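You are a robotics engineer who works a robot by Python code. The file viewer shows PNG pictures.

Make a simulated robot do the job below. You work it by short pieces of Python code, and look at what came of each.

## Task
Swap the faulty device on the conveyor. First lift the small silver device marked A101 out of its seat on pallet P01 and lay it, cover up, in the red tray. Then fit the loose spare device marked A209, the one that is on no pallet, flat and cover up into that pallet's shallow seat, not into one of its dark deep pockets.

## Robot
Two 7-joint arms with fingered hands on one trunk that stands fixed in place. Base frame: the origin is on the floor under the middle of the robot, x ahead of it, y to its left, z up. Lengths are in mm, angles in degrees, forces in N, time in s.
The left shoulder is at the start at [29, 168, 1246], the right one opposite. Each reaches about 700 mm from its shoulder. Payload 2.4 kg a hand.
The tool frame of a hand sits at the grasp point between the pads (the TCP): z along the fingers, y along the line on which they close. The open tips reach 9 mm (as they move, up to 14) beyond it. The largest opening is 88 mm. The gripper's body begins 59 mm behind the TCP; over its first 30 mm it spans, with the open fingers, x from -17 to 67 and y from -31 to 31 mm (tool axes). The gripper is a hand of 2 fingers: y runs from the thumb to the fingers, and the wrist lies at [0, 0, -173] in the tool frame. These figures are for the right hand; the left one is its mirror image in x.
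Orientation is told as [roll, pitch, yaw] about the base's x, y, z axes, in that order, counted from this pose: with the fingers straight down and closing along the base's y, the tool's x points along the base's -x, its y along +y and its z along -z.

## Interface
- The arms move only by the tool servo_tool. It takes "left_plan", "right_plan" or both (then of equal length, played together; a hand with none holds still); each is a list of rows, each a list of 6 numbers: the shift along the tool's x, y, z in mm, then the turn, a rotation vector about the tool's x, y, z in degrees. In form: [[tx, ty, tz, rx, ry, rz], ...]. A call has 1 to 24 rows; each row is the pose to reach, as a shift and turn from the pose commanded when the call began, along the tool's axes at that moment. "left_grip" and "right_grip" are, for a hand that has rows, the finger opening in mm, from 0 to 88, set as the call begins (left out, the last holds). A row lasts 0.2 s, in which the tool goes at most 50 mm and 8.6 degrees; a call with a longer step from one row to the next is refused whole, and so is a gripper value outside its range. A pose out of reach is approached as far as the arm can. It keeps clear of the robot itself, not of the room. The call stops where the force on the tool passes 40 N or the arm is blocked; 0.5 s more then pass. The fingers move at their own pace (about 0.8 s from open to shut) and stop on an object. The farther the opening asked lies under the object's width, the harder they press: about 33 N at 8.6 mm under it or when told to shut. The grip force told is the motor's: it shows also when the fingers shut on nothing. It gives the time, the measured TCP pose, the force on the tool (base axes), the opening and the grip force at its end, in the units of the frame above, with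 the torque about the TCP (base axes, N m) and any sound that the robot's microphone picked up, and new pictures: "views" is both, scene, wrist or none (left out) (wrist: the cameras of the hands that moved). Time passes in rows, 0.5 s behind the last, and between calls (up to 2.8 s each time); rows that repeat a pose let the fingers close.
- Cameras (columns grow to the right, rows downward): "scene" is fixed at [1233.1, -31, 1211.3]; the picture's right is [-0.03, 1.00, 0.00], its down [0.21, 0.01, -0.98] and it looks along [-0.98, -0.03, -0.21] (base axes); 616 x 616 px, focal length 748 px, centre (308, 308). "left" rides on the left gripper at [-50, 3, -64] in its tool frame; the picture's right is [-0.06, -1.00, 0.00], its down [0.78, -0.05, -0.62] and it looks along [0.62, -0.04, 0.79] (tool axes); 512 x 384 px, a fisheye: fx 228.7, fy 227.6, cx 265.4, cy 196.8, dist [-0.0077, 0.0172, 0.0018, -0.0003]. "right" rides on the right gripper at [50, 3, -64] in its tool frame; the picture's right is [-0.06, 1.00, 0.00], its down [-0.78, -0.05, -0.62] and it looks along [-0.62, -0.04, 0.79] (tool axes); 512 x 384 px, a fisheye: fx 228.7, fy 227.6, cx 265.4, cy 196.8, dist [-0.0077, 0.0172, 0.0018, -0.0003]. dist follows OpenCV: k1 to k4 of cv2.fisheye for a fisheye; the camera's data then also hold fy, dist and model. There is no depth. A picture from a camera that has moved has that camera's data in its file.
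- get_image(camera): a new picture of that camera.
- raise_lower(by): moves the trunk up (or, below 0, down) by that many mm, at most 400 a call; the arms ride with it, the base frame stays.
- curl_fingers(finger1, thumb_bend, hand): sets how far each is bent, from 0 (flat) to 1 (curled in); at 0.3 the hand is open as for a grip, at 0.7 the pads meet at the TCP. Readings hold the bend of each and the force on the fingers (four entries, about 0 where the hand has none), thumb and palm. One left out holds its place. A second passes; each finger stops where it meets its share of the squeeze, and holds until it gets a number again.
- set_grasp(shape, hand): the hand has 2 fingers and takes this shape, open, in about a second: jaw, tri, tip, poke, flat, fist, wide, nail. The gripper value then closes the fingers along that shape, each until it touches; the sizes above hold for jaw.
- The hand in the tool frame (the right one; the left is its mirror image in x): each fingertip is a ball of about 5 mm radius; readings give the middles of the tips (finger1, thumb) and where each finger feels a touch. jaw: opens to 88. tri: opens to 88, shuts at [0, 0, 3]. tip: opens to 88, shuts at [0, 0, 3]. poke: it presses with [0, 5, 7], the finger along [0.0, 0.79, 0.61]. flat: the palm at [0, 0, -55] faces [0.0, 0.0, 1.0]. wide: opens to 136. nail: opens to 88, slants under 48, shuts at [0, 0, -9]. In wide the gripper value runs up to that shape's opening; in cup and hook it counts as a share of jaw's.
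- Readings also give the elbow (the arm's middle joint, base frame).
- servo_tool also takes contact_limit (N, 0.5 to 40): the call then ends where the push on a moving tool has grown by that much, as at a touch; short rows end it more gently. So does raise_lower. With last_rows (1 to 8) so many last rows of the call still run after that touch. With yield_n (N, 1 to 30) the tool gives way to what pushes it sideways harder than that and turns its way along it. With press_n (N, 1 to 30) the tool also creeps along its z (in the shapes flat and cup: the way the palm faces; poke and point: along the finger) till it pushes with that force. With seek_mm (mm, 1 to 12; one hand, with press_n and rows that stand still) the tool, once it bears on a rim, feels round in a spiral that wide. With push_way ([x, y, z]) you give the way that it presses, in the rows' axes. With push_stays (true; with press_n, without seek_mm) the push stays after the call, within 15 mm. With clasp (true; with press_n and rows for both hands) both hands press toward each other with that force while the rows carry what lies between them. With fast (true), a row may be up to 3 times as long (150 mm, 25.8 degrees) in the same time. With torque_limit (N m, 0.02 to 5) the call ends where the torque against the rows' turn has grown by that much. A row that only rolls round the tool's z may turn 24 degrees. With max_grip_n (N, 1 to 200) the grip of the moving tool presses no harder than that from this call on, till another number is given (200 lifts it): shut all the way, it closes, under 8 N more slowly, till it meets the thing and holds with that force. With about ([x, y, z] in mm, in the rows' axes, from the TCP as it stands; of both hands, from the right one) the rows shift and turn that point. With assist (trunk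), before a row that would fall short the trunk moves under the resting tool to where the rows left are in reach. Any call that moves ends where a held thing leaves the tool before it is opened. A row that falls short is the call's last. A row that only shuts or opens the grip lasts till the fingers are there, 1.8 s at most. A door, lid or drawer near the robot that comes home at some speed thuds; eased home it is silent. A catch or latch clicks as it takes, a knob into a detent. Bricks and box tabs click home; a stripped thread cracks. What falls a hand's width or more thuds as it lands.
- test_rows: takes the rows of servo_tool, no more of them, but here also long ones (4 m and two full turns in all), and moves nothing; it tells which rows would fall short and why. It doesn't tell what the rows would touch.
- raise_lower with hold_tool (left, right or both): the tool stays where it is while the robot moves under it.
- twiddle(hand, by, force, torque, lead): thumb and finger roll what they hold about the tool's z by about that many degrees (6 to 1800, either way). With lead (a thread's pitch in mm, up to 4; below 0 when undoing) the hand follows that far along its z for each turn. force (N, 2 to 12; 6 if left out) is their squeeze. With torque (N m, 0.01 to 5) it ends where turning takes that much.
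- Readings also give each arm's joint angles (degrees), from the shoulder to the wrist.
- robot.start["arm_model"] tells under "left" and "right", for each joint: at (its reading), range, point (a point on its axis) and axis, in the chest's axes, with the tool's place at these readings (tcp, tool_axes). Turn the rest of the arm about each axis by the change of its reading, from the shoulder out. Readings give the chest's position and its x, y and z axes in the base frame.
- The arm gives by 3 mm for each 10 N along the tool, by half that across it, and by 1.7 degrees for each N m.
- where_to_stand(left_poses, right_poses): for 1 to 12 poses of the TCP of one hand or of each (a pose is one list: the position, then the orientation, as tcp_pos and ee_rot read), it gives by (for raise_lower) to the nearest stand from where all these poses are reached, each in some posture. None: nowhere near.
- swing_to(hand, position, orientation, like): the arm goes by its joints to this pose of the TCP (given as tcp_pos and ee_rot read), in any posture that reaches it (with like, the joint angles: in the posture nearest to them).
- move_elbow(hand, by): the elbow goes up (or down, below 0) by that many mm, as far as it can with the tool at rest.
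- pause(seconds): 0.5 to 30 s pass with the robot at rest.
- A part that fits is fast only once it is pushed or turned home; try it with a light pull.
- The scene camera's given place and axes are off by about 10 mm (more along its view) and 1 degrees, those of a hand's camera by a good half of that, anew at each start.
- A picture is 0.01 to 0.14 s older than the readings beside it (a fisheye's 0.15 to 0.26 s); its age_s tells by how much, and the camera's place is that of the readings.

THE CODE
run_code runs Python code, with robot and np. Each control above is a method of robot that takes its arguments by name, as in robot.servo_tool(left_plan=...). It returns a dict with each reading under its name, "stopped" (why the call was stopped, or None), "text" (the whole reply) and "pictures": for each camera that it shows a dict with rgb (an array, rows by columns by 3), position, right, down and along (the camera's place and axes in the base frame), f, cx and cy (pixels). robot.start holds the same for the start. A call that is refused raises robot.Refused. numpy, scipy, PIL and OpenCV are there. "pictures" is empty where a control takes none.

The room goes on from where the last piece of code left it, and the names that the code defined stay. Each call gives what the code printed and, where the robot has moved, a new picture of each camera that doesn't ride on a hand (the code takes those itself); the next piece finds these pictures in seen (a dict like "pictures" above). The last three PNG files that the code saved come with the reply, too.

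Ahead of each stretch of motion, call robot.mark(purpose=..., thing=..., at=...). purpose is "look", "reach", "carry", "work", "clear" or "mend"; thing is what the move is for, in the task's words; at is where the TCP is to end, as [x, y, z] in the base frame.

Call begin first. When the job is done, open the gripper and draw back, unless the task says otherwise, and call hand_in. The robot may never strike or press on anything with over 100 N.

Request:
begin()

```text
The code runs in /workdir/runs/start0.
clock: 0.0
left_tcp_pos: [349.7, 73.1, 1207.5]
left_ee_rot: [0.0, 0.1, 0.0]
left_ft_force: [-0.3, -0.5, -0.3]
left_moment: [0.01, -0.01, 0.02]
left_gripper_width: 87.9
left_grip_force: 0.0
left_shape: jaw
left_bend: [0.3, 0.3]
left_finger forces: [0.0, 0.1, 0.1, 0.0, 0.0, 0.0]
left_fingertips: [[0.0, 49.5, 3.3], [0.0, -49.9, 2.7]]
left_joint angles: [95.3, 31.1, -64.5, 105.8, -79.3, 115.2, -12.3]
left_elbow: [272.3, 285.1, 1269.9]
right_tcp_pos: [301.1, -247.8, 1178.9]
right_ee_rot: [0.0, 0.1, 0.1]
right_ft_force: [-0.6, -0.1, 0.2]
right_moment: [-0.01, 0.02, -0.02]
right_gripper_width: 88.0
right_grip_force: 0.2
right_shape: jaw
right_bend: [0.3, 0.3]
right_finger forces: [0.0, 0.1, 0.0, 0.1, 0.0, 0.1]
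right_fingertips: [[0.2, 49.1, 4.6], [-0.3, -48.8, 2.9]]
right_joint angles: [82.1, 69.4, -52.9, 122.5, 102.5, -115.1, -35.4]
right_elbow: [147.0, -409.8, 1242.9]
trunk travel left (down, up): [-475.0, 375.0]
chest position: [13.5, -1.3, 1246.3]
chest axes: [[0.9992, -0.0002, -0.0399], [0.0002, 1.0, 0.0008], [0.0399, -0.0008, 0.9992]]
at 0 s; pictures: scene
```

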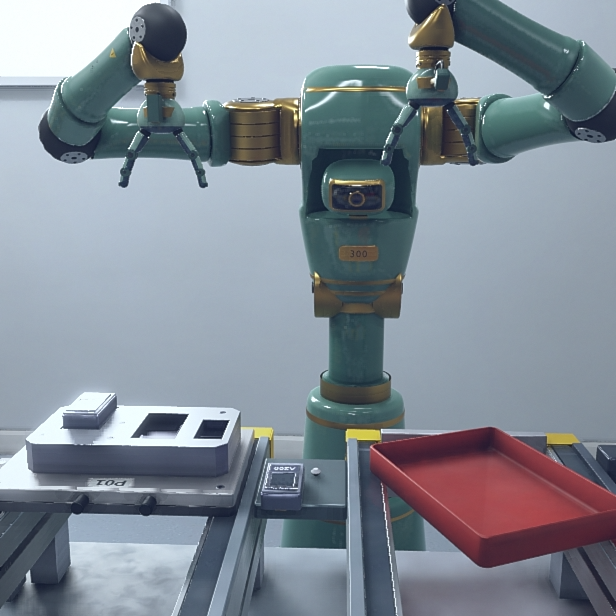

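```python
from PIL import Image
import cv2
print(robot.start.keys())
print(robot.start["arm_model"])
P={}
for c in ["scene","left","right"]:
    r=robot.get_image(c)
    p=r["pictures"][c]
    P[c]=p
    print(c,{k:v for k,v in p.items() if k!="rgb"})
    im=Image.fromarray(p["rgb"])
    if c=="scene":
        im=im.crop((0,360,616,616)).resize((1848,768),Image.LANCZOS)
    else: im=im.resize((1024,768),Image.LANCZOS)
    im.save(f"{c}0.png")
```

```text
dict_keys(['stopped', 'text', 'clock', 'left_tcp_pos', 'left_ee_rot', 'left_ft_force', 'left_moment', 'left_gripper_width', 'left_grip_force', 'left_shape', 'left_bend', 'left_finger forces', 'left_fingertips', 'left_joint angles', 'left_elbow', 'right_tcp_pos', 'right_ee_rot', 'right_ft_force', 'right_moment', 'right_gripper_width', 'right_grip_force', 'right_shape', 'right_bend', 'right_finger forces', 'right_fingertips', 'right_joint angles', 'right_elbow', 'trunk travel left (down, up)', 'chest position', 'chest axes', 'pictures', 'arm_model'])
{'left': {'at': [95.3, 31.08, -64.49, 105.79, -79.28, 115.19, -12.28], 'range': [[-66.0, 170.0], [-23.0, 147.0], [-147.0, 147.0], [2.0, 144.0], [-164.0, 164.0], [-115.0, 115.0], [-172.0, 172.0]], 'point': [[16.1, 104.7, 0.2], [16.1, 168.8, 0.2], [85.2, 210.7, 6.8], [258.2, 287.2, 35.2], [297.8, 224.5, 75.5], [327.5, 74.4, 149.2], [329.8, 74.4, 94.2]], 'axis': [[0.0, -1.0, 0.0008], [-0.0956, 0.0008, 0.9954], [-0.8525, -0.5163, -0.0814], [0.3076, -0.3696, -0.8768], [-0.1746, 0.8839, -0.4339], [0.9762, 0.2128, 0.0407], [-0.0418, 0.0007, 0.9991]], 'slides': [False, False, False, False, False, False, False], 'tcp': [334.7, 74.3, -23.8], 'tool_axes': [[-0.9991, -0.0001, -0.0418], [-0.0001, 1.0, -0.0007], [0.0418, -0.0007, -0.9991]]}, 'right': {'at': [82.14, 69.4, -52.93, 122.47, 102.48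, -115.1, -35.36], 'range': [[-66.0, 170.0], [-23.0, 147.0], [-147.0, 147.0], [2.0, 144.0], [-164.0, 164.0], [-115.0, 115.0], [-172.0, 172.0]], 'point': [[16.0, -102.7, 0.4], [16.0, -166.8, 0.4], [44.3, -242.8, -3.3], [132.9, -412.2, 1.6], [193.4, -370.7, 43.3], [279.2, -245.2, 118.8], [281.5, -245.3, 63.8]], 'axis': [[0.0, -1.0, 0.0008], [-0.1336, -0.0008, -0.991], [0.3486, -0.9361, -0.0463], [-0.4525, -0.2113, 0.8663], [0.5053, 0.7397, 0.4444], [0.8152, -0.5781, 0.0354], [0.042, -0.0018, -0.9991]], 'slides': [False, False, False, False, False, False, False], 'tcp': [286.4, -245.5, -54.2], 'tool_axes': [[-0.9991, -0.0007, -0.042], [-0.0007, 1.0, -0.0019], [0.042, -0.0018, -0.9991]]}}
Traceback (most recent call last):
  File "code1", line 8, in <module>
    r=robot.get_image(c)
TypeError: Robot.__getattr__.<locals>.call() takes 0 positional arguments but 1 was given
at 0 s; pictures: none, as the robot has not moved
```

```python
P={}
for c in ["scene","left","right"]:
    r=robot.get_image(camera=c)
    p=r["pictures"][c]
    P[c]=p
    print(c,{k:v for k,v in p.items() if k!="rgb"})
    im=Image.fromarray(p["rgb"])
    if c=="scene":
        im=im.crop((0,360,616,616)).resize((1848,768),Image.LANCZOS)
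    else: im=im.resize((1024,768),Image.LANCZOS)
    im.save(f"{c}0.png")
```

```text
scene {'position': array([1233.1,  -31. , 1211.3]), 'right': array([-0.0318,  0.9995,  0.    ]), 'down': array([ 0.2107,  0.0067, -0.9775]), 'along': array([-0.977 , -0.0311, -0.2108]), 'f': 748.5, 'cx': 308.0, 'cy': 308.0, 'age_s': 0.017}
left {'position': array([ 400.4,   76.2, 1271.3]), 'right': array([ 0.061 , -0.9981, -0.001 ]), 'down': array([-0.783 , -0.0485,  0.6201]), 'along': array([-0.6191, -0.037 , -0.7845]), 'f': 228.7, 'cx': 265.4, 'cy': 196.8, 'fy': 227.6, 'dist': array([-0.0077,  0.0172,  0.0018, -0.0003]), 'model': 'fisheye', 'age_s': 0.248}
right {'position': array([ 251.1, -245. , 1242. ]), 'right': array([ 6.150e-02,  9.981e-01, -9.000e-04]), 'down': array([ 0.7847, -0.0477,  0.618 ]), 'along': array([ 0.6168, -0.0388, -0.7861]), 'f': 228.7, 'cx': 265.4, 'cy': 196.8, 'fy': 227.6, 'dist': array([-0.0077,  0.0172,  0.0018, -0.0003]), 'model': 'fisheye', 'age_s': 0.216}
at 0 s; pictures: scene0.png, left0.png, right0.png
```

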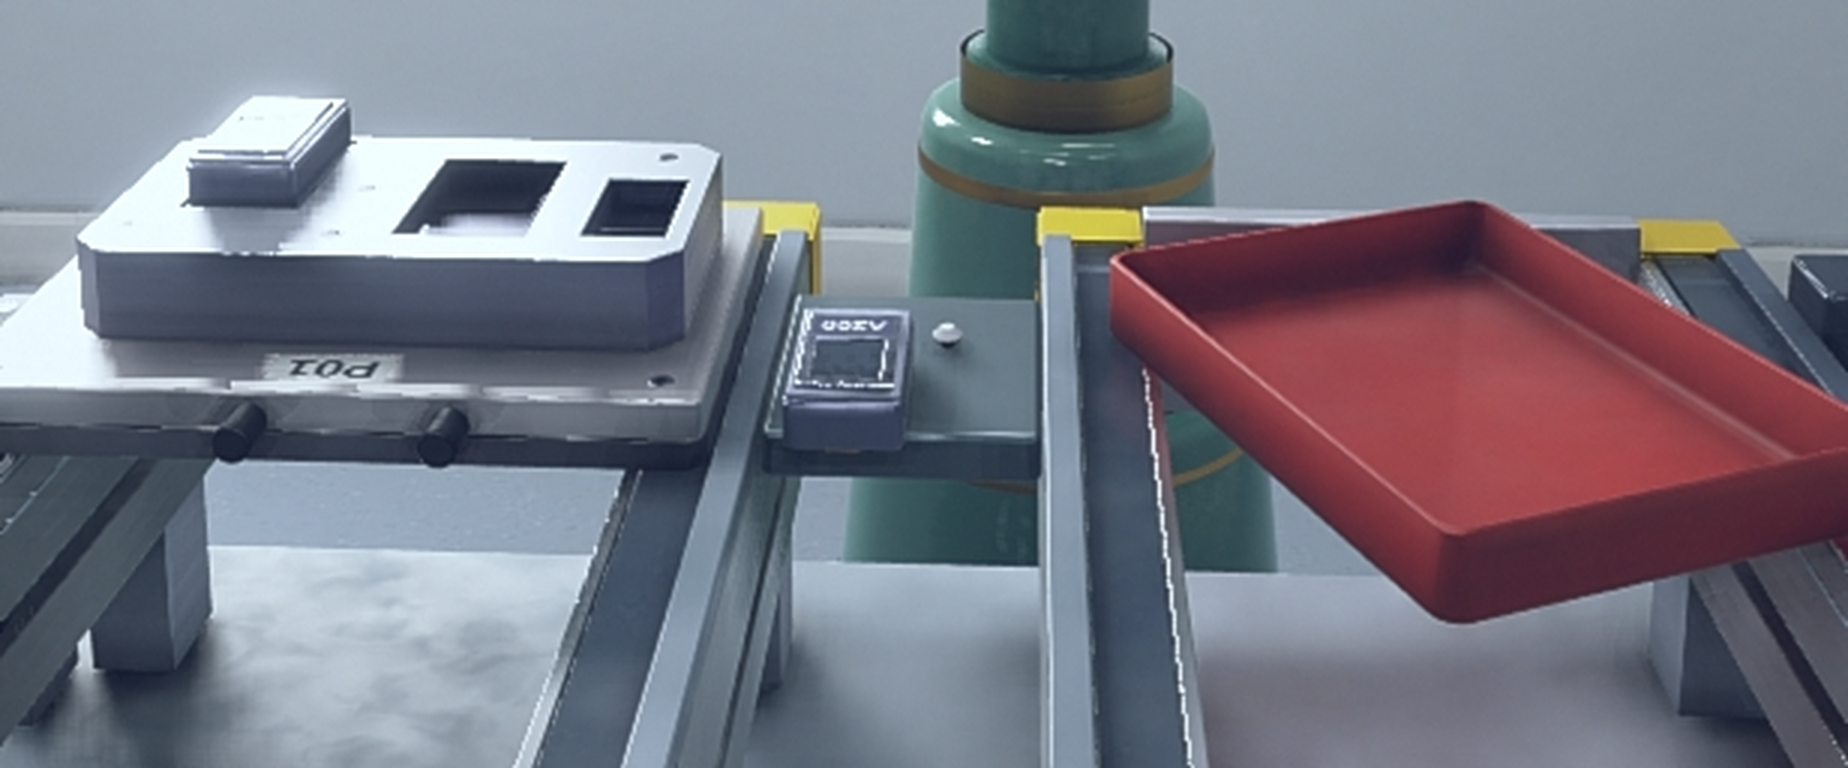

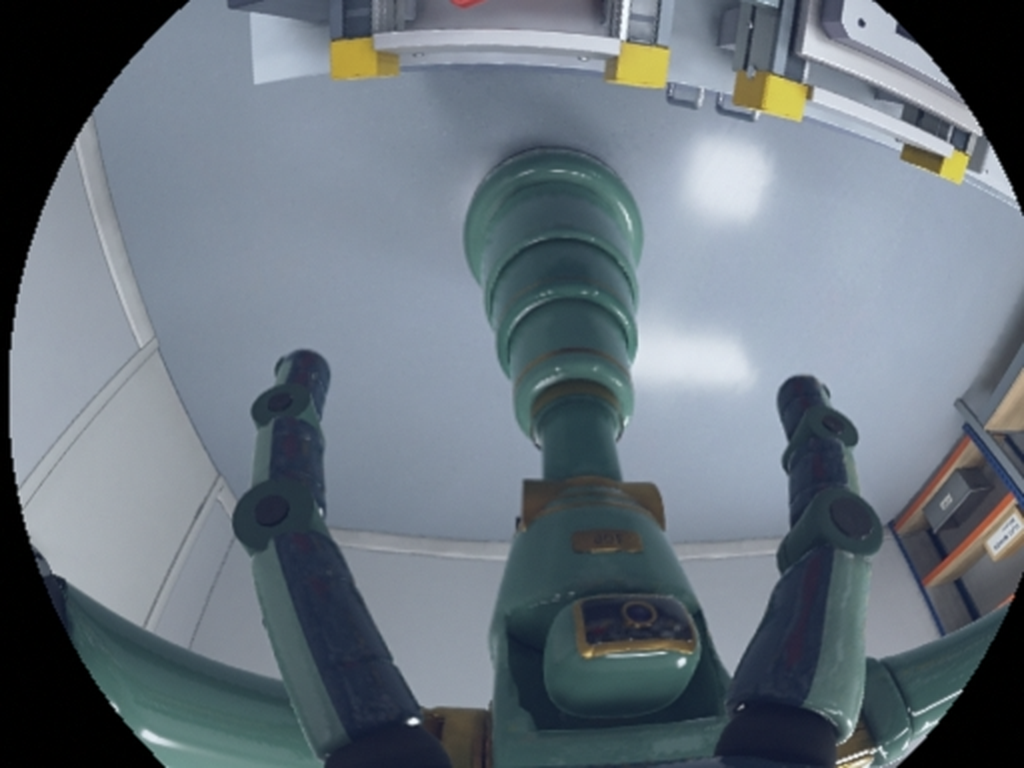

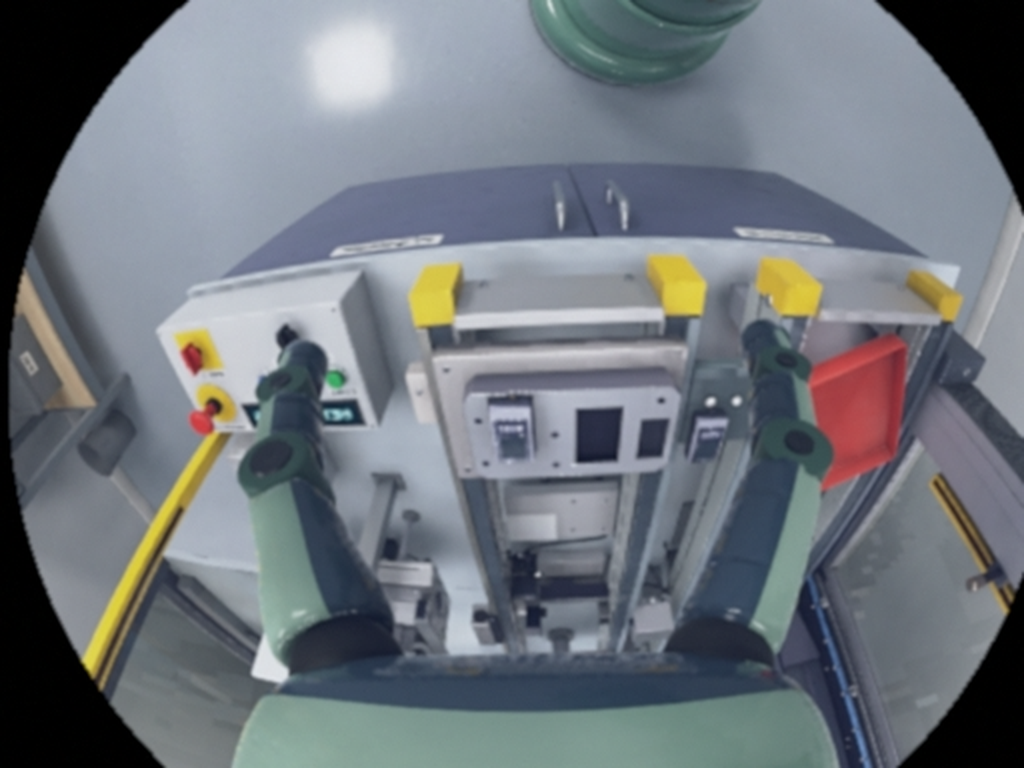

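```python
from scipy.spatial.transform import Rotation as Rot
def ray(p,u,v):
    if p.get("model")=="fisheye":
        K=np.array([[p["f"],0,p["cx"]],[0,p["fy"],p["cy"]],[0,0,1.]])
        xd=(u-p["cx"])/p["f"]; yd=(v-p["cy"])/p["fy"]
        td=np.hypot(xd,yd); k=p["dist"]; t=td
        for _ in range(20):
            f=t*(1+k[0]*t**2+k[1]*t**4+k[2]*t**6+k[3]*t**8)-td
            df=1+3*k[0]*t**2+5*k[1]*t**4+7*k[2]*t**6+9*k[3]*t**8
            t-=f/df
        s=np.sin(t)/max(td,1e-9)
        d=np.array([xd*s,yd*s,np.cos(t)])
    else:
        d=np.array([(u-p["cx"])/p["f"],(v-p["cy"])/p["f"],1.])
    d=d[0]*np.array(p["right"])+d[1]*np.array(p["down"])+d[2]*np.array(p["along"])
    return np.array(p["position"],float),d/np.linalg.norm(d)
def proj(p,X):
    X=np.atleast_2d(X)-np.array(p["position"])
    x=X@np.array(p["right"]);y=X@np.array(p["down"]);z=X@np.array(p["along"])
    if p.get("model")=="fisheye":
        r=np.hypot(x,y);t=np.arctan2(r,z);k=p["dist"]
        td=t*(1+k[0]*t**2+k[1]*t**4+k[2]*t**6+k[3]*t**8)
        return np.stack([p["cx"]+p["f"]*td*x/np.maximum(r,1e-9),p["cy"]+p["fy"]*td*y/np.maximum(r,1e-9)],-1)
    return np.stack([p["cx"]+p["f"]*x/z,p["cy"]+p["f"]*y/z],-1)
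def tri(*obs):
    A=np.zeros((3,3));b=np.zeros(3);L=[]
    for p,u,v in obs:
        o,d=ray(p,u,v);M=np.eye(3)-np.outer(d,d);A+=M;b+=M@o;L.append((o,M))
    X=np.linalg.solve(A,b)
    return X,[round(float(np.linalg.norm(M@(X-o))),1) for o,M in L]
def onz(p,u,v,z):
    o,d=ray(p,u,v);return o+d*(z-o[2])/d[2]
def crop(p,box,s,name,grid=10):
    from PIL import ImageDraw
    im=Image.fromarray(p["rgb"]).crop(box).resize(((box[2]-box[0])*s,(box[3]-box[1])*s),Image.BICUBIC)
    d=ImageDraw.Draw(im)
    if grid:
        for u in range((box[0]//grid+1)*grid,box[2],grid):
            x=(u-box[0]+.5)*s;d.line([(x,0),(x,8)],fill=(255,255,0));d.text((x+2,8),str(u),fill=(255,255,0))
        for v in range((box[1]//grid+1)*grid,box[3],grid):
            y=(v-box[1]+.5)*s;d.line([(0,y),(8,y)],fill=(255,255,0));d.text((10,y-4),str(v),fill=(255,255,0))
    im.save(name);return im
crop(P["right"],(200,150,470,260),6,"a.png")
crop(P["scene"],(10,380,170,480),8,"b.png")
crop(P["scene"],(230,440,350,530),10,"c.png")
```

```text
at 0 s; pictures: a.png, b.png, c.png
```

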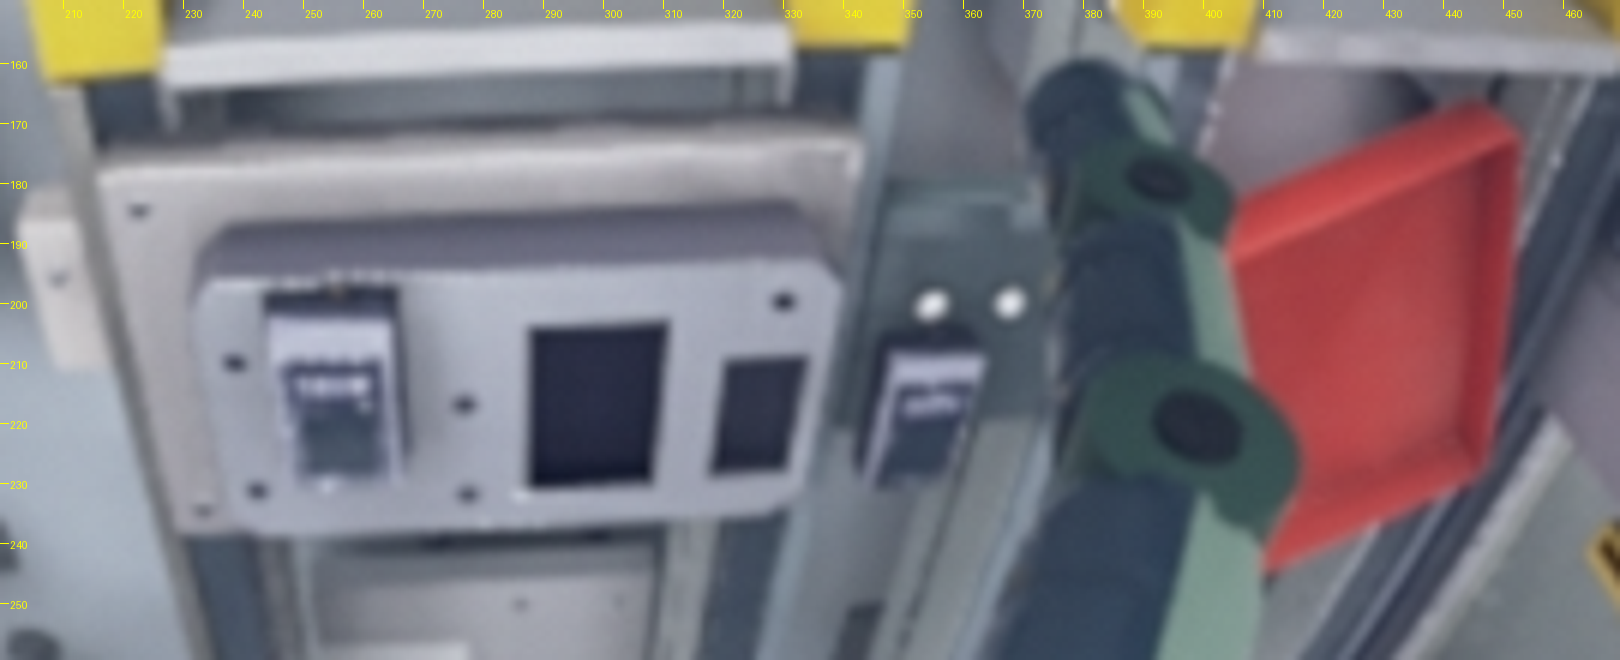

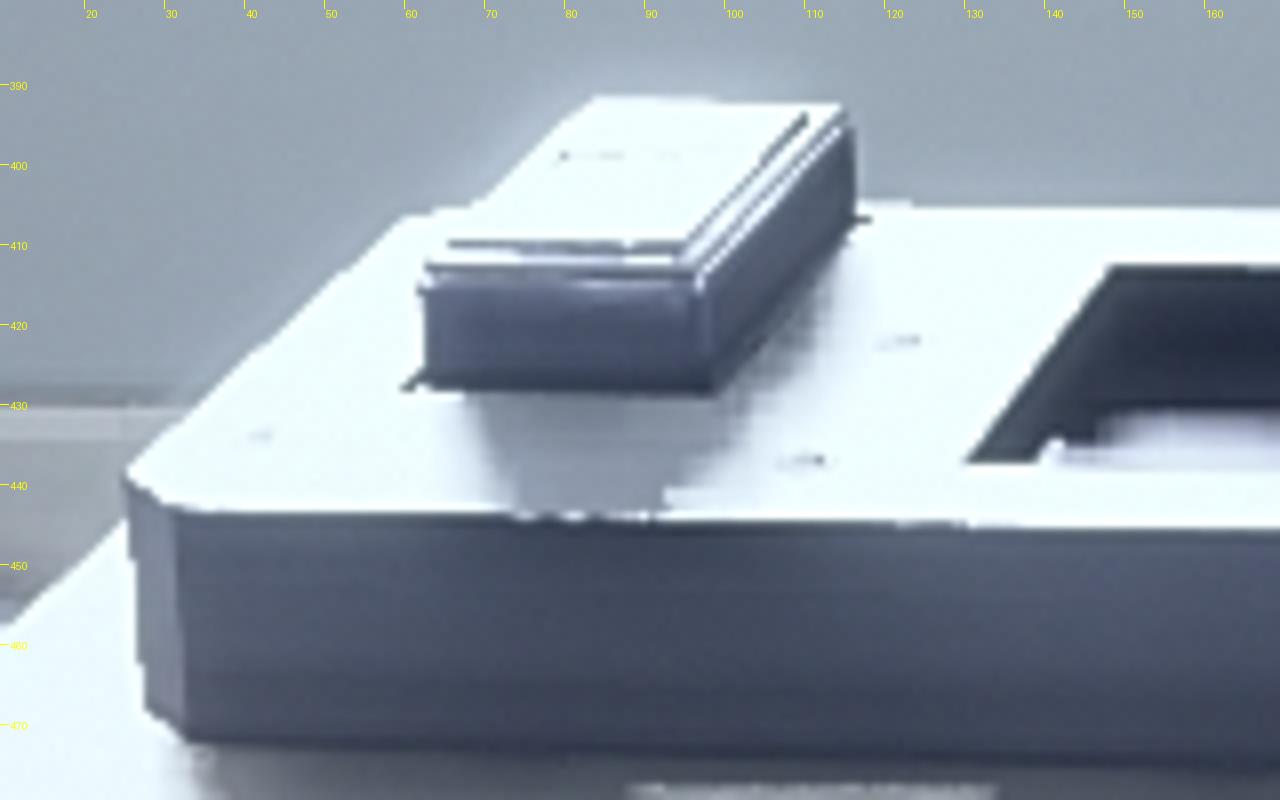

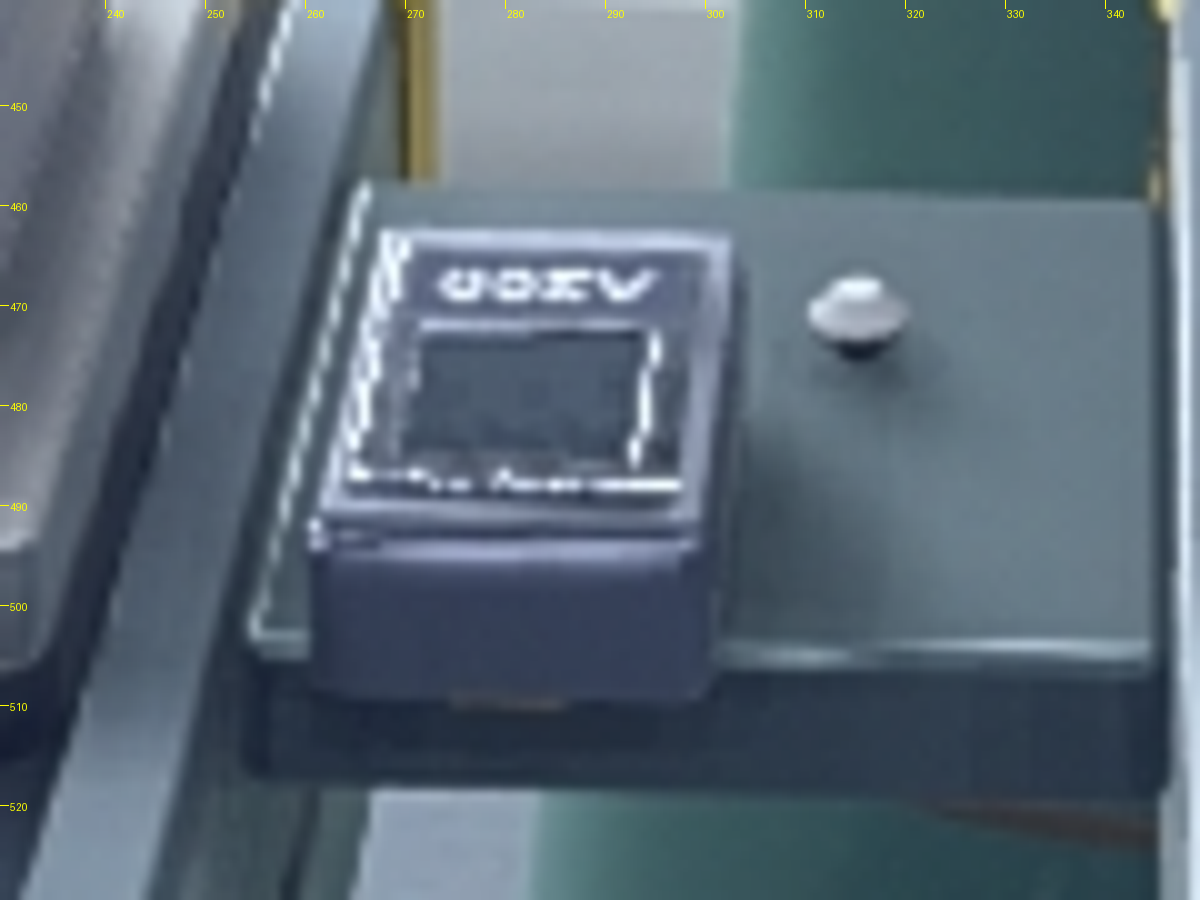

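```python
S=P["scene"];Rr=P["right"]
pts={
"pocket1 near-robot -y":((S,148.3,412.7),(Rr,287.5,204)),
"pocket1 near-robot +y":((S,188,413.5),(Rr,311,203)),
"pocket1 far -y":((S,130.3,437),(Rr,287.5,231)),
"pocket1 far +y":((S,176.5,438),(Rr,308,230)),
"pocket2 near -y":((S,203,420),(Rr,320.3,209.7)),
"pocket2 near +y":((S,229,420.3),(Rr,334,209)),
"pocket2 far -y":((S,193.5,438),(Rr,317.5,228.5)),
"pocket2 far +y":((S,222,438.5),(Rr,330.5,228)),
"hole":((S,222.5,412),(Rr,330,199.7)),
"hole2":((S,122,422),(Rr,276.8,216.8)),
"hole3":((S,110,437),(Rr,277.3,231.8)),
"hole4":((S,41.5,434),(Rr,242.3,231.2)),
"A101 top near -y":((S,83.5,391.7),(Rr,246,209.5)),
"A101 top near +y":((S,114.5,392.5),(Rr,264.5,209)),
"A101 top far -y":((S,63,412),(Rr,248.5,230.5)),
"A101 top far +y":((S,96,412.5),(Rr,265,230)),
"A209 near -y":((S,267.5,463),(Rr,348.5,213)),
"A209 near +y":((S,302,463.5),(Rr,362.5,213)),
"A209 far -y":((S,261.5,490),(Rr,343.5,231)),
"A209 far +y":((S,299,491),(Rr,357,230.5)),
"screw":((S,315.3,470),(Rr,367.7,200)),
"tray corner near +y":((S,492,427),(Rr,452.5,172)),
"tray corner near -y":((S,371,446),(Rr,404,193)),
"tray corner far -y":((S,484,538),(Rr,410,244.5)),
}
for k,o in pts.items():
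    X,e=tri(*o);print(k,X.round(1),e)
```

```text
pocket1 near-robot -y [ 504.1 -221.3  942. ] [1.6, 1.6]
pocket1 near-robot +y [ 504.9 -180.   941.7] [1.9, 1.9]
pocket1 far -y [ 571.6 -221.6  942.5] [1.2, 1.2]
pocket1 far +y [ 572.2 -179.7  942. ] [3.3, 3.3]
pocket2 near -y [ 522.2 -161.6  941.3] [2.0, 2.0]
pocket2 near +y [ 522.7 -135.5  941.2] [2.3, 2.3]
pocket2 far -y [ 570.6 -162.4  941.6] [1.9, 1.9]
pocket2 far +y [ 571.8 -135.7  941.6] [2.4, 2.4]
hole [ 499.9 -145.7  941.5] [2.6, 2.6]
hole2 [ 532.5 -240.7  942.5] [1.5, 1.5]
hole3 [ 572.2 -241.   942.6] [1.3, 1.3]
hole4 [ 566.7 -308.2  942.7] [0.9, 0.9]
A101 top near -y [ 495.1 -290.7  961.4] [1.6, 1.6]
A101 top near +y [ 495.6 -259.2  961.1] [2.8, 2.8]
A101 top far -y [ 548.6 -293.1  958.5] [1.1, 1.1]
A101 top far +y [ 548.4 -262.   958.5] [2.5, 2.5]
A209 near -y [561.8 -93.  913. ] [1.6, 1.6]
A209 near +y [564.2 -60.3 913.6] [2.4, 2.4]
A209 far -y [616.9 -93.8 911.6] [1.7, 1.7]
A209 far +y [619.  -60.5 911.9] [2.1, 2.1]
screw [543.1 -47.7 897.5] [2.1, 2.1]
tray corner near +y [464.7 142.7 914.9] [0.8, 0.8]
tray corner near -y [513.1  15.2 915.5] [5.7, 5.7]
tray corner far -y [686.7  98.7 914.7] [10.0, 10.0]
at 0 s; pictures: none, as the robot has not moved
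```

```python
for pitch in [0,-10,-20,-30]:
    poses=[[522,-276,952,0,pitch,0],[522,-276,1020,0,pitch,0],[590,-77,902,0,pitch,0],[590,-77,1000,0,pitch,0],[560,100,905,0,pitch,0],[560,100,1000,0,pitch,0]]
    try:
        r=robot.where_to_stand(right_poses=poses);print(pitch,r["text"])
        for p in poses:
            print("  ",p,robot.where_to_stand(right_poses=[p])["text"])
    except Exception as e: print(e)
for n,(u,v) in dict(a=(492,427),b=(371,446),c=(484,538),fl=(490,449),fl2=(597,513),c_b=(486,567)).items():
    print(n,onz(S,u,v,915).round(),onz(S,u,v,890).round())
```

```text
0 by: None
   [522, -276, 952, 0, 0, 0] by: -200.0
   [522, -276, 1020, 0, 0, 0] by: None
   [590, -77, 902, 0, 0, 0] by: None
   [590, -77, 1000, 0, 0, 0] by: None
   [560, 100, 905, 0, 0, 0] by: None
   [560, 100, 1000, 0, 0, 0] by: None
-10 by: None
   [522, -276, 952, 0, -10, 0] by: -200.0
   [522, -276, 1020, 0, -10, 0] by: -100.0
   [590, -77, 902, 0, -10, 0] by: None
   [590, -77, 1000, 0, -10, 0] by: None
   [560, 100, 905, 0, -10, 0] by: None
   [560, 100, 1000, 0, -10, 0] by: None
-20 by: None
   [522, -276, 952, 0, -20, 0] by: -200.0
   [522, -276, 1020, 0, -20, 0] by: -100.0
   [590, -77, 902, 0, -20, 0] by: -200.0
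   [590, -77, 1000, 0, -20, 0] by: None
   [560, 100, 905, 0, -20, 0] by: None
   [560, 100, 1000, 0, -20, 0] by: None
-30 by: None
   [522, -276, 952, 0, -30, 0] by: -100.0
   [522, -276, 1020, 0, -30, 0] by: -100.0
   [590, -77, 902, 0, -30, 0] by: -300.0
   [590, -77, 1000, 0, -30, 0] by: -100.0
   [560, 100, 905, 0, -30, 0] by: None
   [560, 100, 1000, 0, -30, 0] by: None
a [463. 143. 915.] [398. 158. 890.]
b [520.  10. 915.] [460.  14. 890.]
c [700.  88. 915.] [655.  98. 890.]
fl [524. 129. 915.] [464. 142. 890.]
fl2 [656. 190. 915.] [608. 208. 890.]
c_b [741.  82. 915.] [700.  91. 890.]
at 0 s; pictures: scene
```

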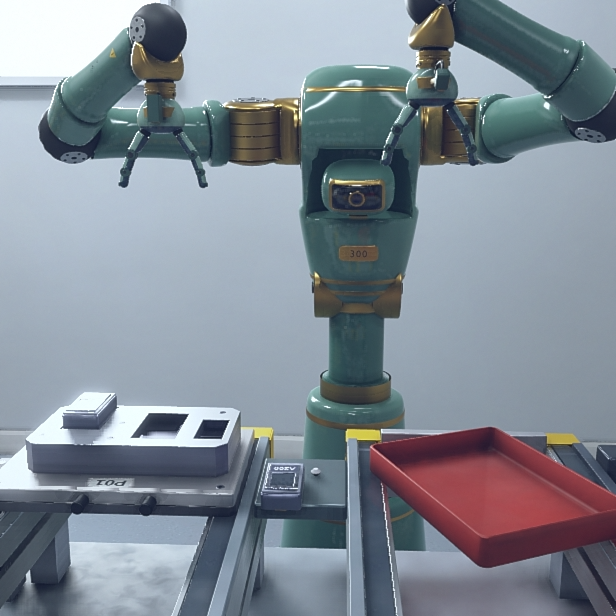

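```python
def ws(poses,hand="right"):
    return robot.where_to_stand(**{hand+"_poses":poses})["text"]
for pitch in [-25,-30,-35,-40,-45]:
    print(pitch,"seat",ws([[522,-276,950,0,pitch,0],[522,-276,1020,0,pitch,0]]),
      "spare",ws([[590,-77,902,0,pitch,0],[580,-77,990,0,pitch,0]]))
    for xy in [(560,100),(545,85),(530,70)]:
        print("    tray",xy,[ (yaw,ws([[*xy,900,0,pitch,yaw],[xy[0]-10,xy[1]-10,970,0,pitch,yaw]])) for yaw in (0,23,35)])
```

```text
-25 seat by: -100.0 spare by: -200.0
    tray (560, 100) [(0, 'by: None'), (23, 'by: None'), (35, 'by: None')]
    tray (545, 85) [(0, 'by: None'), (23, 'by: -200.0'), (35, 'by: -200.0')]
    tray (530, 70) [(0, 'by: -100.0'), (23, 'by: -100.0'), (35, 'by: -200.0')]
-30 seat by: -100.0 spare by: -200.0
    tray (560, 100) [(0, 'by: None'), (23, 'by: -200.0'), (35, 'by: -200.0')]
    tray (545, 85) [(0, 'by: None'), (23, 'by: -100.0'), (35, 'by: -200.0')]
    tray (530, 70) [(0, 'by: -100.0'), (23, 'by: -100.0'), (35, 'by: -200.0')]
-35 seat by: -100.0 spare by: -200.0
    tray (560, 100) [(0, 'by: None'), (23, 'by: None'), (35, 'by: -200.0')]
    tray (545, 85) [(0, 'by: -100.0'), (23, 'by: -100.0'), (35, 'by: -200.0')]
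    tray (530, 70) [(0, 'by: -100.0'), (23, 'by: -100.0'), (35, 'by: -200.0')]
-40 seat by: -100.0 spare by: -200.0
    tray (560, 100) [(0, 'by: None'), (23, 'by: -100.0'), (35, 'by: -200.0')]
    tray (545, 85) [(0, 'by: -100.0'), (23, 'by: -100.0'), (35, 'by: -200.0')]
    tray (530, 70) [(0, 'by: None'), (23, 'by: -100.0'), (35, 'by: -200.0')]
-45 seat by: 0.0 spare by: -200.0
    tray (560, 100) [(0, 'by: -100.0'), (23, 'by: -100.0'), (35, 'by: -200.0')]
    tray (545, 85) [(0, 'by: None'), (23, 'by: -100.0'), (35, 'by: -200.0')]
    tray (530, 70) [(0, 'by: None'), (23, 'by: -200.0'), (35, 'by: -200.0')]
at 0 s; pictures: scene
```

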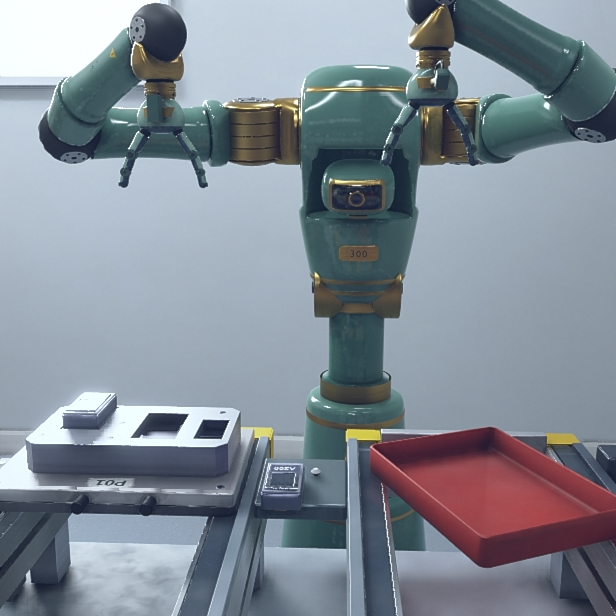

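```python
from scipy.optimize import least_squares
AM=robot.start["arm_model"]["right"]
R0=np.diag([-1.,1,-1])
def Rof(rpy): return Rot.from_euler("xyz",rpy,degrees=True).as_matrix()@R0
def rpyof(R): return Rot.from_matrix(R@R0.T).as_euler("xyz",degrees=True)
CH=np.array(robot.start["chest position"]);CA=np.array(robot.start["chest axes"]).T
def fk(q,dz=0):
    R=np.eye(3);t=np.zeros(3);el=None
    for i in range(7):
        a=np.array(AM["axis"][i]);a=a/np.linalg.norm(a);p=np.array(AM["point"][i])
        if i==3: el=R@p+t
        Ri=Rot.from_rotvec(a*np.radians(q[i]-AM["at"][i])).as_matrix()
        t=R@(p-Ri@p)+t;R=R@Ri
    c=CH+[0,0,dz]
    return CA@(R@np.array(AM["tcp"])+t)+c, CA@R@np.array(AM["tool_axes"]).T, CA@el+c
lo,hi=np.array(AM["range"]).T
def ik(pos,R,q0,dz=0,w=0.02):
    def f(q):
        p,Rq,_=fk(q,dz)
        return np.r_[p-pos,300*Rot.from_matrix(Rq@R.T).as_rotvec(),w*(q-q0)]
    s=least_squares(f,np.clip(q0,lo+.1,hi-.1),bounds=(lo,hi))
    return s.x,np.linalg.norm(s.fun[:6])
def Rtool(tilt,yaw,flip):
    R=Rof([0,-tilt,yaw])
    return R@np.diag([-1.,-1,1]) if flip else R
print(fk(AM["at"]))
for flip,q0 in [(0,[60,30,-50,60,80,-60,-20]),(1,[60,30,-50,60,80,-60,150]),(1,[60,30,-50,60,-90,60,-20])]:
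  for tilt in (25,35,42):
    print("flip",flip,"tilt",tilt)
    for pos,yaw in [((522,-276,951),0),((522,-276,1010),0),((590,-77,903),0),((580,-77,985),0),((555,95,902),23),((545,85,970),23)]:
        q,e=ik(np.array(pos,float),Rtool(tilt,yaw,flip),np.array(q0,float),-200)
        print("  ",pos,q.round(),round(e,1),fk(q,-200)[2].round())
```

```text
(array([ 297.4592 , -246.81392, 1180.5196 ]), array([[-9.99976660e-01, -5.75250000e-04,  2.10195000e-03],
       [-4.66580000e-04,  1.00000166e+00, -1.00912000e-03],
       [-2.10287000e-03, -1.07055000e-03, -9.99977960e-01]]), array([ 146.27508, -413.52786, 1242.26625]))
flip 0 tilt 25
   (522, -276, 951) [ 82.  49. -60.  79.  68. -88. -66.] 0.0 [ 225. -355. 1026.]
   (522, -276, 1010) [ 91.  46. -60.  74.  70. -95. -68.] 0.0 [ 235. -345. 1055.]
   (590, -77, 903) [ 87.  12. -73.  49.  61. -78. -54.] 0.0 [ 299. -198. 1029.]
   (580, -77, 985) [ 95.  12. -70.  49.  64. -87. -55.] 0.0 [ 298. -198. 1071.]
   (555, 95, 902) [ 89. -12. -73.  32.  64. -73. -69.] 0.0 [ 288.  -84. 1038.]
   (545, 85, 970) [ 95.  -8. -70.  40.  67. -82. -67.] 0.0 [ 292. -103. 1070.]
flip 0 tilt 35
   (522, -276, 951) [ 77.  54. -58.  89.  63. -79. -61.] 0.0 [ 205. -373. 1014.]
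   (522, -276, 1010) [ 86.  51. -57.  85.  66. -87. -63.] 0.0 [ 217. -365. 1040.]
   (590, -77, 903) [ 84.  18. -74.  64.  52. -73. -45.] 0.0 [ 293. -228. 1014.]
   (580, -77, 985) [ 92.  18. -71.  65.  58. -82. -46.] 0.0 [ 294. -229. 1056.]
   (555, 95, 902) [ 85.  -2. -76.  54.  57. -67. -56.] 0.0 [ 297. -130. 1020.]
   (545, 85, 970) [ 92.   0. -73.  59.  61. -75. -56.] 0.0 [ 300. -144. 1054.]
flip 0 tilt 42
   (522, -276, 951) [ 73.  57. -56.  95.  58. -72. -57.] 0.0 [ 191. -383. 1006.]
   (522, -276, 1010) [ 82.  55. -55.  91.  62. -80. -60.] 0.0 [ 203. -376. 1030.]
   (590, -77, 903) [ 81.  21. -74.  72.  44. -70. -39.] 0.0 [ 287. -242. 1003.]
   (580, -77, 985) [ 90.  22. -71.  74.  51. -79. -41.] 0.0 [ 290. -245. 1045.]
   (555, 95, 902) [ 83.   2. -78.  63.  50. -63. -49.] 0.0 [ 298. -150. 1009.]
   (545, 85, 970) [ 90.   4. -74.  68.  55. -71. -49.] 0.0 [ 301. -163. 1043.]
flip 1 tilt 25
   (522, -276, 951) [ 82.  48. -59.  79.  67. -88. 114.] 0.0 [ 226. -355. 1024.]
   (522, -276, 1010) [ 90.  46. -59.  74.  69. -95. 112.] 0.0 [ 236. -345. 1054.]
   (590, -77, 903) [ 86.  12. -72.  49.  60. -79. 125.] 0.0 [ 299. -198. 1028.]
   (580, -77, 985) [ 95.  12. -69.  50.  64. -88. 125.] 0.0 [ 299. -198. 1070.]
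   (555, 95, 902) [ 88. -12. -72.  32.  63. -73. 111.] 0.0 [ 288.  -84. 1038.]
   (545, 85, 970) [ 95.  -8. -70.  40.  67. -82. 113.] 0.0 [ 292. -103. 1069.]
flip 1 tilt 35
   (522, -276, 951) [ 76.  54. -57.  89.  62. -79. 119.] 0.0 [ 205. -372. 1012.]
   (522, -276, 1010) [ 85.  51. -56.  85.  65. -87. 117.] 0.0 [ 217. -365. 1038.]
   (590, -77, 903) [ 83.  18. -72.  64.  51. -74. 135.] 0.0 [ 292. -227. 1011.]
   (580, -77, 985) [ 92.  18. -70.  65.  57. -83. 133.] 0.0 [ 294. -229. 1054.]
   (555, 95, 902) [ 85.  -2. -75.  54.  56. -68. 124.] 0.0 [ 297. -130. 1018.]
   (545, 85, 970) [ 92.   0. -72.  59.  60. -76. 124.] 0.0 [ 300. -143. 1052.]
flip 1 tilt 42
   (522, -276, 951) [ 72.  57. -55.  95.  58. -73. 122.] 0.0 [ 192. -382. 1004.]
   (522, -276, 1010) [ 81.  55. -54.  91.  62. -81. 120.] 0.0 [ 204. -376. 1028.]
   (590, -77, 903) [ 80.  21. -72.  72.  43. -71. 140.] 0.0 [ 287. -241.  999.]
   (580, -77, 985) [ 89.  22. -70.  74.  50. -80. 138.] 0.0 [ 291. -244. 1042.]
   (555, 95, 902) [ 82.   2. -76.  63.  49. -64. 130.] 0.0 [ 298. -149. 1005.]
   (545, 85, 970) [ 89.   4. -73.  68.  54. -72. 130.] 0.0 [ 301. -162. 1040.]
flip 1 tilt 25
   (522, -276, 951) [  84.   49.  -62.   79. -111.   87.  -65.] 0.0 [ 224. -357. 1030.]
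   (522, -276, 1010) [  92.   46.  -62.   74. -109.   94.  -68.] 0.0 [ 234. -347. 1059.]
   (590, -77, 903) [  88.   12.  -76.   49. -116.   77.  -54.] 0.0 [ 299. -200. 1034.]
   (580, -77, 985) [  97.   12.  -74.   50. -113.   86.  -55.] 0.0 [ 298. -200. 1076.]
   (555, 95, 902) [  90.  -12.  -76.   32. -112.   72.  -69.] 0.0 [ 288.  -85. 1041.]
   (545, 85, 970) [  97.   -8.  -74.   40. -109.   80.  -66.] 0.0 [ 292. -105. 1074.]
flip 1 tilt 35
   (522, -276, 951) [  78.   54.  -60.   89. -116.   78.  -60.] 0.0 [ 204. -374. 1017.]
   (522, -276, 1010) [  87.   52.  -59.   85. -113.   86.  -63.] 0.0 [ 215. -367. 1043.]
   (590, -77, 903) [  85.   19.  -77.   64. -126.   72.  -44.] 0.0 [ 293. -230. 1020.]
   (580, -77, 985) [  94.   19.  -74.   65. -120.   81.  -46.] 0.0 [ 293. -231. 1062.]
   (555, 95, 902) [  87.   -2.  -79.   54. -120.   66.  -55.] 0.0 [ 298. -132. 1025.]
   (545, 85, 970) [  94.    1.  -76.   59. -116.   74.  -55.] 0.0 [ 300. -145. 1059.]
flip 1 tilt 42
   (522, -276, 951) [  74.   58.  -58.   95. -121.   72.  -57.] 0.0 [ 191. -384. 1009.]
   (522, -276, 1010) [  83.   55.  -57.   91. -117.   80.  -60.] 0.0 [ 202. -378. 1033.]
   (590, -77, 903) [  82.   22.  -76.   72. -134.   69.  -38.] 0.0 [ 288. -244. 1009.]
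   (580, -77, 985) [  91.   22.  -74.   74. -127.   78.  -40.] 0.0 [ 290. -246. 1051.]
   (555, 95, 902) [  84.    2.  -80.   63. -128.   62.  -48.] 0.0 [ 299. -151. 1015.]
   (545, 85, 970) [  91.    5.  -77.   68. -123.   70.  -48.] 0.0 [ 301. -165. 1049.]
at 0 s; pictures: none, as the robot has not moved
```

```python
TILT=30
def rows_from(p0,R0_,poses):
    out=[]
    for p,R in poses:
        out.append([float(v) for v in np.r_[R0_.T@(np.array(p)-p0),Rot.from_matrix(R0_.T@R).as_rotvec(degrees=True)]])
    return out
def show(r,h="right"):
    print("stopped",r["stopped"],"| t",r["clock"])
    for k in ["tcp_pos","ee_rot","ft_force","moment","gripper_width","grip_force","fingertips","finger forces","joint angles"]:
        print(" ",k,r.get(h+"_"+k))
    for k in r:
        if "sound" in k or "heard" in k: print(k,r[k])
st=robot.start
pR=np.array(st["right_tcp_pos"]);RR=Rof(st["right_ee_rot"])
pL=np.array(st["left_tcp_pos"]);RL=Rof(st["left_ee_rot"])
N=24
v=np.ones(N);v[[0,-1]]=0.45;v[[1,-2]]=0.8;s=np.cumsum(v)/v.sum()
goal=np.array([495,-276,1225.])
sm=lambda t:3*t*t-2*t**3
posesR=[(pR+(goal-pR)*t, Rof([0,-TILT*t,0])@Rot.from_euler("z",179.99*t,degrees=True).as_matrix()) for t in s]
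posesL=[(pL+(np.array([320,235,1207.5])-pL)*sm((i+1)/N),RL) for i in range(N)]
rowsR=rows_from(pR,RR,posesR);rowsL=rows_from(pL,RL,posesL)
print(np.round(rowsR[-2:],1))
print(robot.test_rows(right_plan=rowsR,left_plan=rowsL)["text"])
```

```text
[[-189.9  -28.   -45.5  -45.    -1.5  170.8]
 [-193.8  -28.5  -46.4   46.7    0.  -173.7]]
right hand would fall short: row 24 (row 24: joint 7 at its end (1 is at the shoulder); short by 1.0 mm and 63.0 degrees; another posture of the arm reaches the last pose; with assist the robot looks for a place from which the rows are in reach)
left fingertips at the last pose, as now bent (base frame): [[319.0, 284.0, 1205.0], [319.0, 185.0, 1205.0]]
right fingertips at the last pose, as now bent (base frame): [[495.0, -324.0, 1223.0], [495.0, -226.0, 1224.0]]
at 0 s; pictures: scene
```

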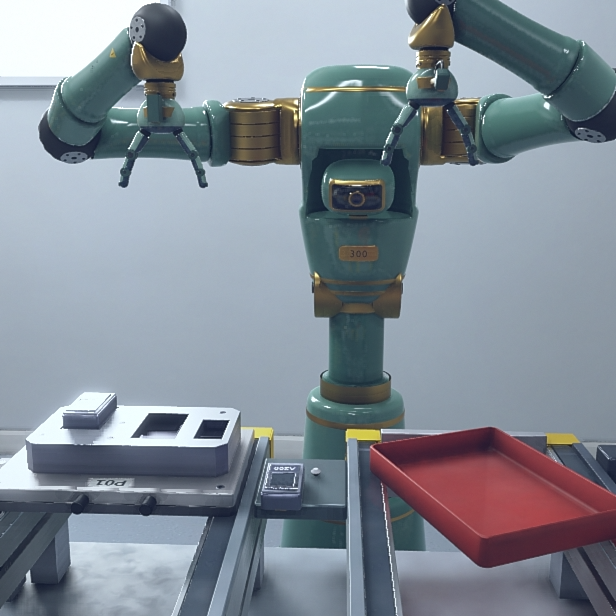

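```python
posesR=[(pR+(goal-pR)*t, Rof([0,-TILT*t,0])@Rot.from_euler("z",179.5*t,degrees=True).as_matrix()) for t in s]
rowsR=rows_from(pR,RR,posesR)
print(np.round(rowsR[-2:],1), np.linalg.norm(np.diff(np.array(rowsR)[:,3:],axis=0),axis=1).max())
print(robot.test_rows(right_plan=rowsR,left_plan=rowsL)["text"])
```

```text
[[-189.9  -28.   -45.5  -44.8   -1.6  170.3]
 [-193.8  -28.5  -46.4  -46.6   -0.2  173.5]] 8.421942564897373
every row is in reach
left fingertips at the last pose, as now bent (base frame): [[319.0, 284.0, 1205.0], [319.0, 185.0, 1205.0]]
right fingertips at the last pose, as now bent (base frame): [[496.0, -324.0, 1223.0], [495.0, -226.0, 1223.0]]
at 0 s; pictures: scene
```

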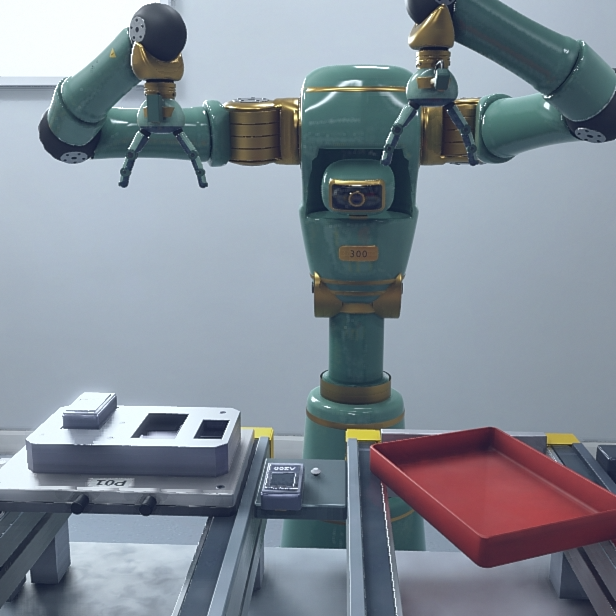

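```python
robot.mark(purpose="reach",thing="device A101",at=[495,-276,1025])
r=robot.servo_tool(right_plan=rowsR,left_plan=rowsL,right_grip=52,views="wrist")
show(r);print(r["left_tcp_pos"],r["chest position"],r["chest axes"])
P["r1"]=robot.get_image(camera="right")["pictures"]["right"]
print({k:v for k,v in P["r1"].items() if k!="rgb"})
crop(P["r1"],(0,0,512,384),3,"a.png",grid=20)
```

```text
stopped None | t 6.0
  tcp_pos [494.9, -274.5, 1227.0]
  ee_rot [0.5, 30.2, -179.3]
  ft_force [0.4, 0.2, -0.3]
  moment [-0.03, 0.02, 0.01]
  gripper_width 52.4
  grip_force 0.0
  fingertips [[-0.4, 30.7, 4.8], [-0.5, -32.2, 3.9]]
  finger forces [0.0, 0.0, 0.1, 0.1, 0.0, 0.1]
  joint angles [88.1, 53.8, -56.6, 89.3, 70.3, -94.1, 118.3]
[320.1, 235.5, 1208.1] [12.5, -0.3, 1250.3] [[0.9993, 0.0, -0.0384], [0.0, 1.0, 0.0], [0.0384, 0.0, 0.9993]]
{'position': array([ 505.8, -277. , 1307.1]), 'right': array([-0.0444, -0.9988, -0.0231]), 'down': array([-0.9892,  0.0407,  0.1405]), 'along': array([-0.1395,  0.0291, -0.9898]), 'f': 228.7, 'cx': 265.4, 'cy': 196.8, 'fy': 227.6, 'dist': array([-0.0077,  0.0172,  0.0018, -0.0003]), 'model': 'fisheye', 'age_s': 0.236}
at 6 s; pictures: scene, a.png
```

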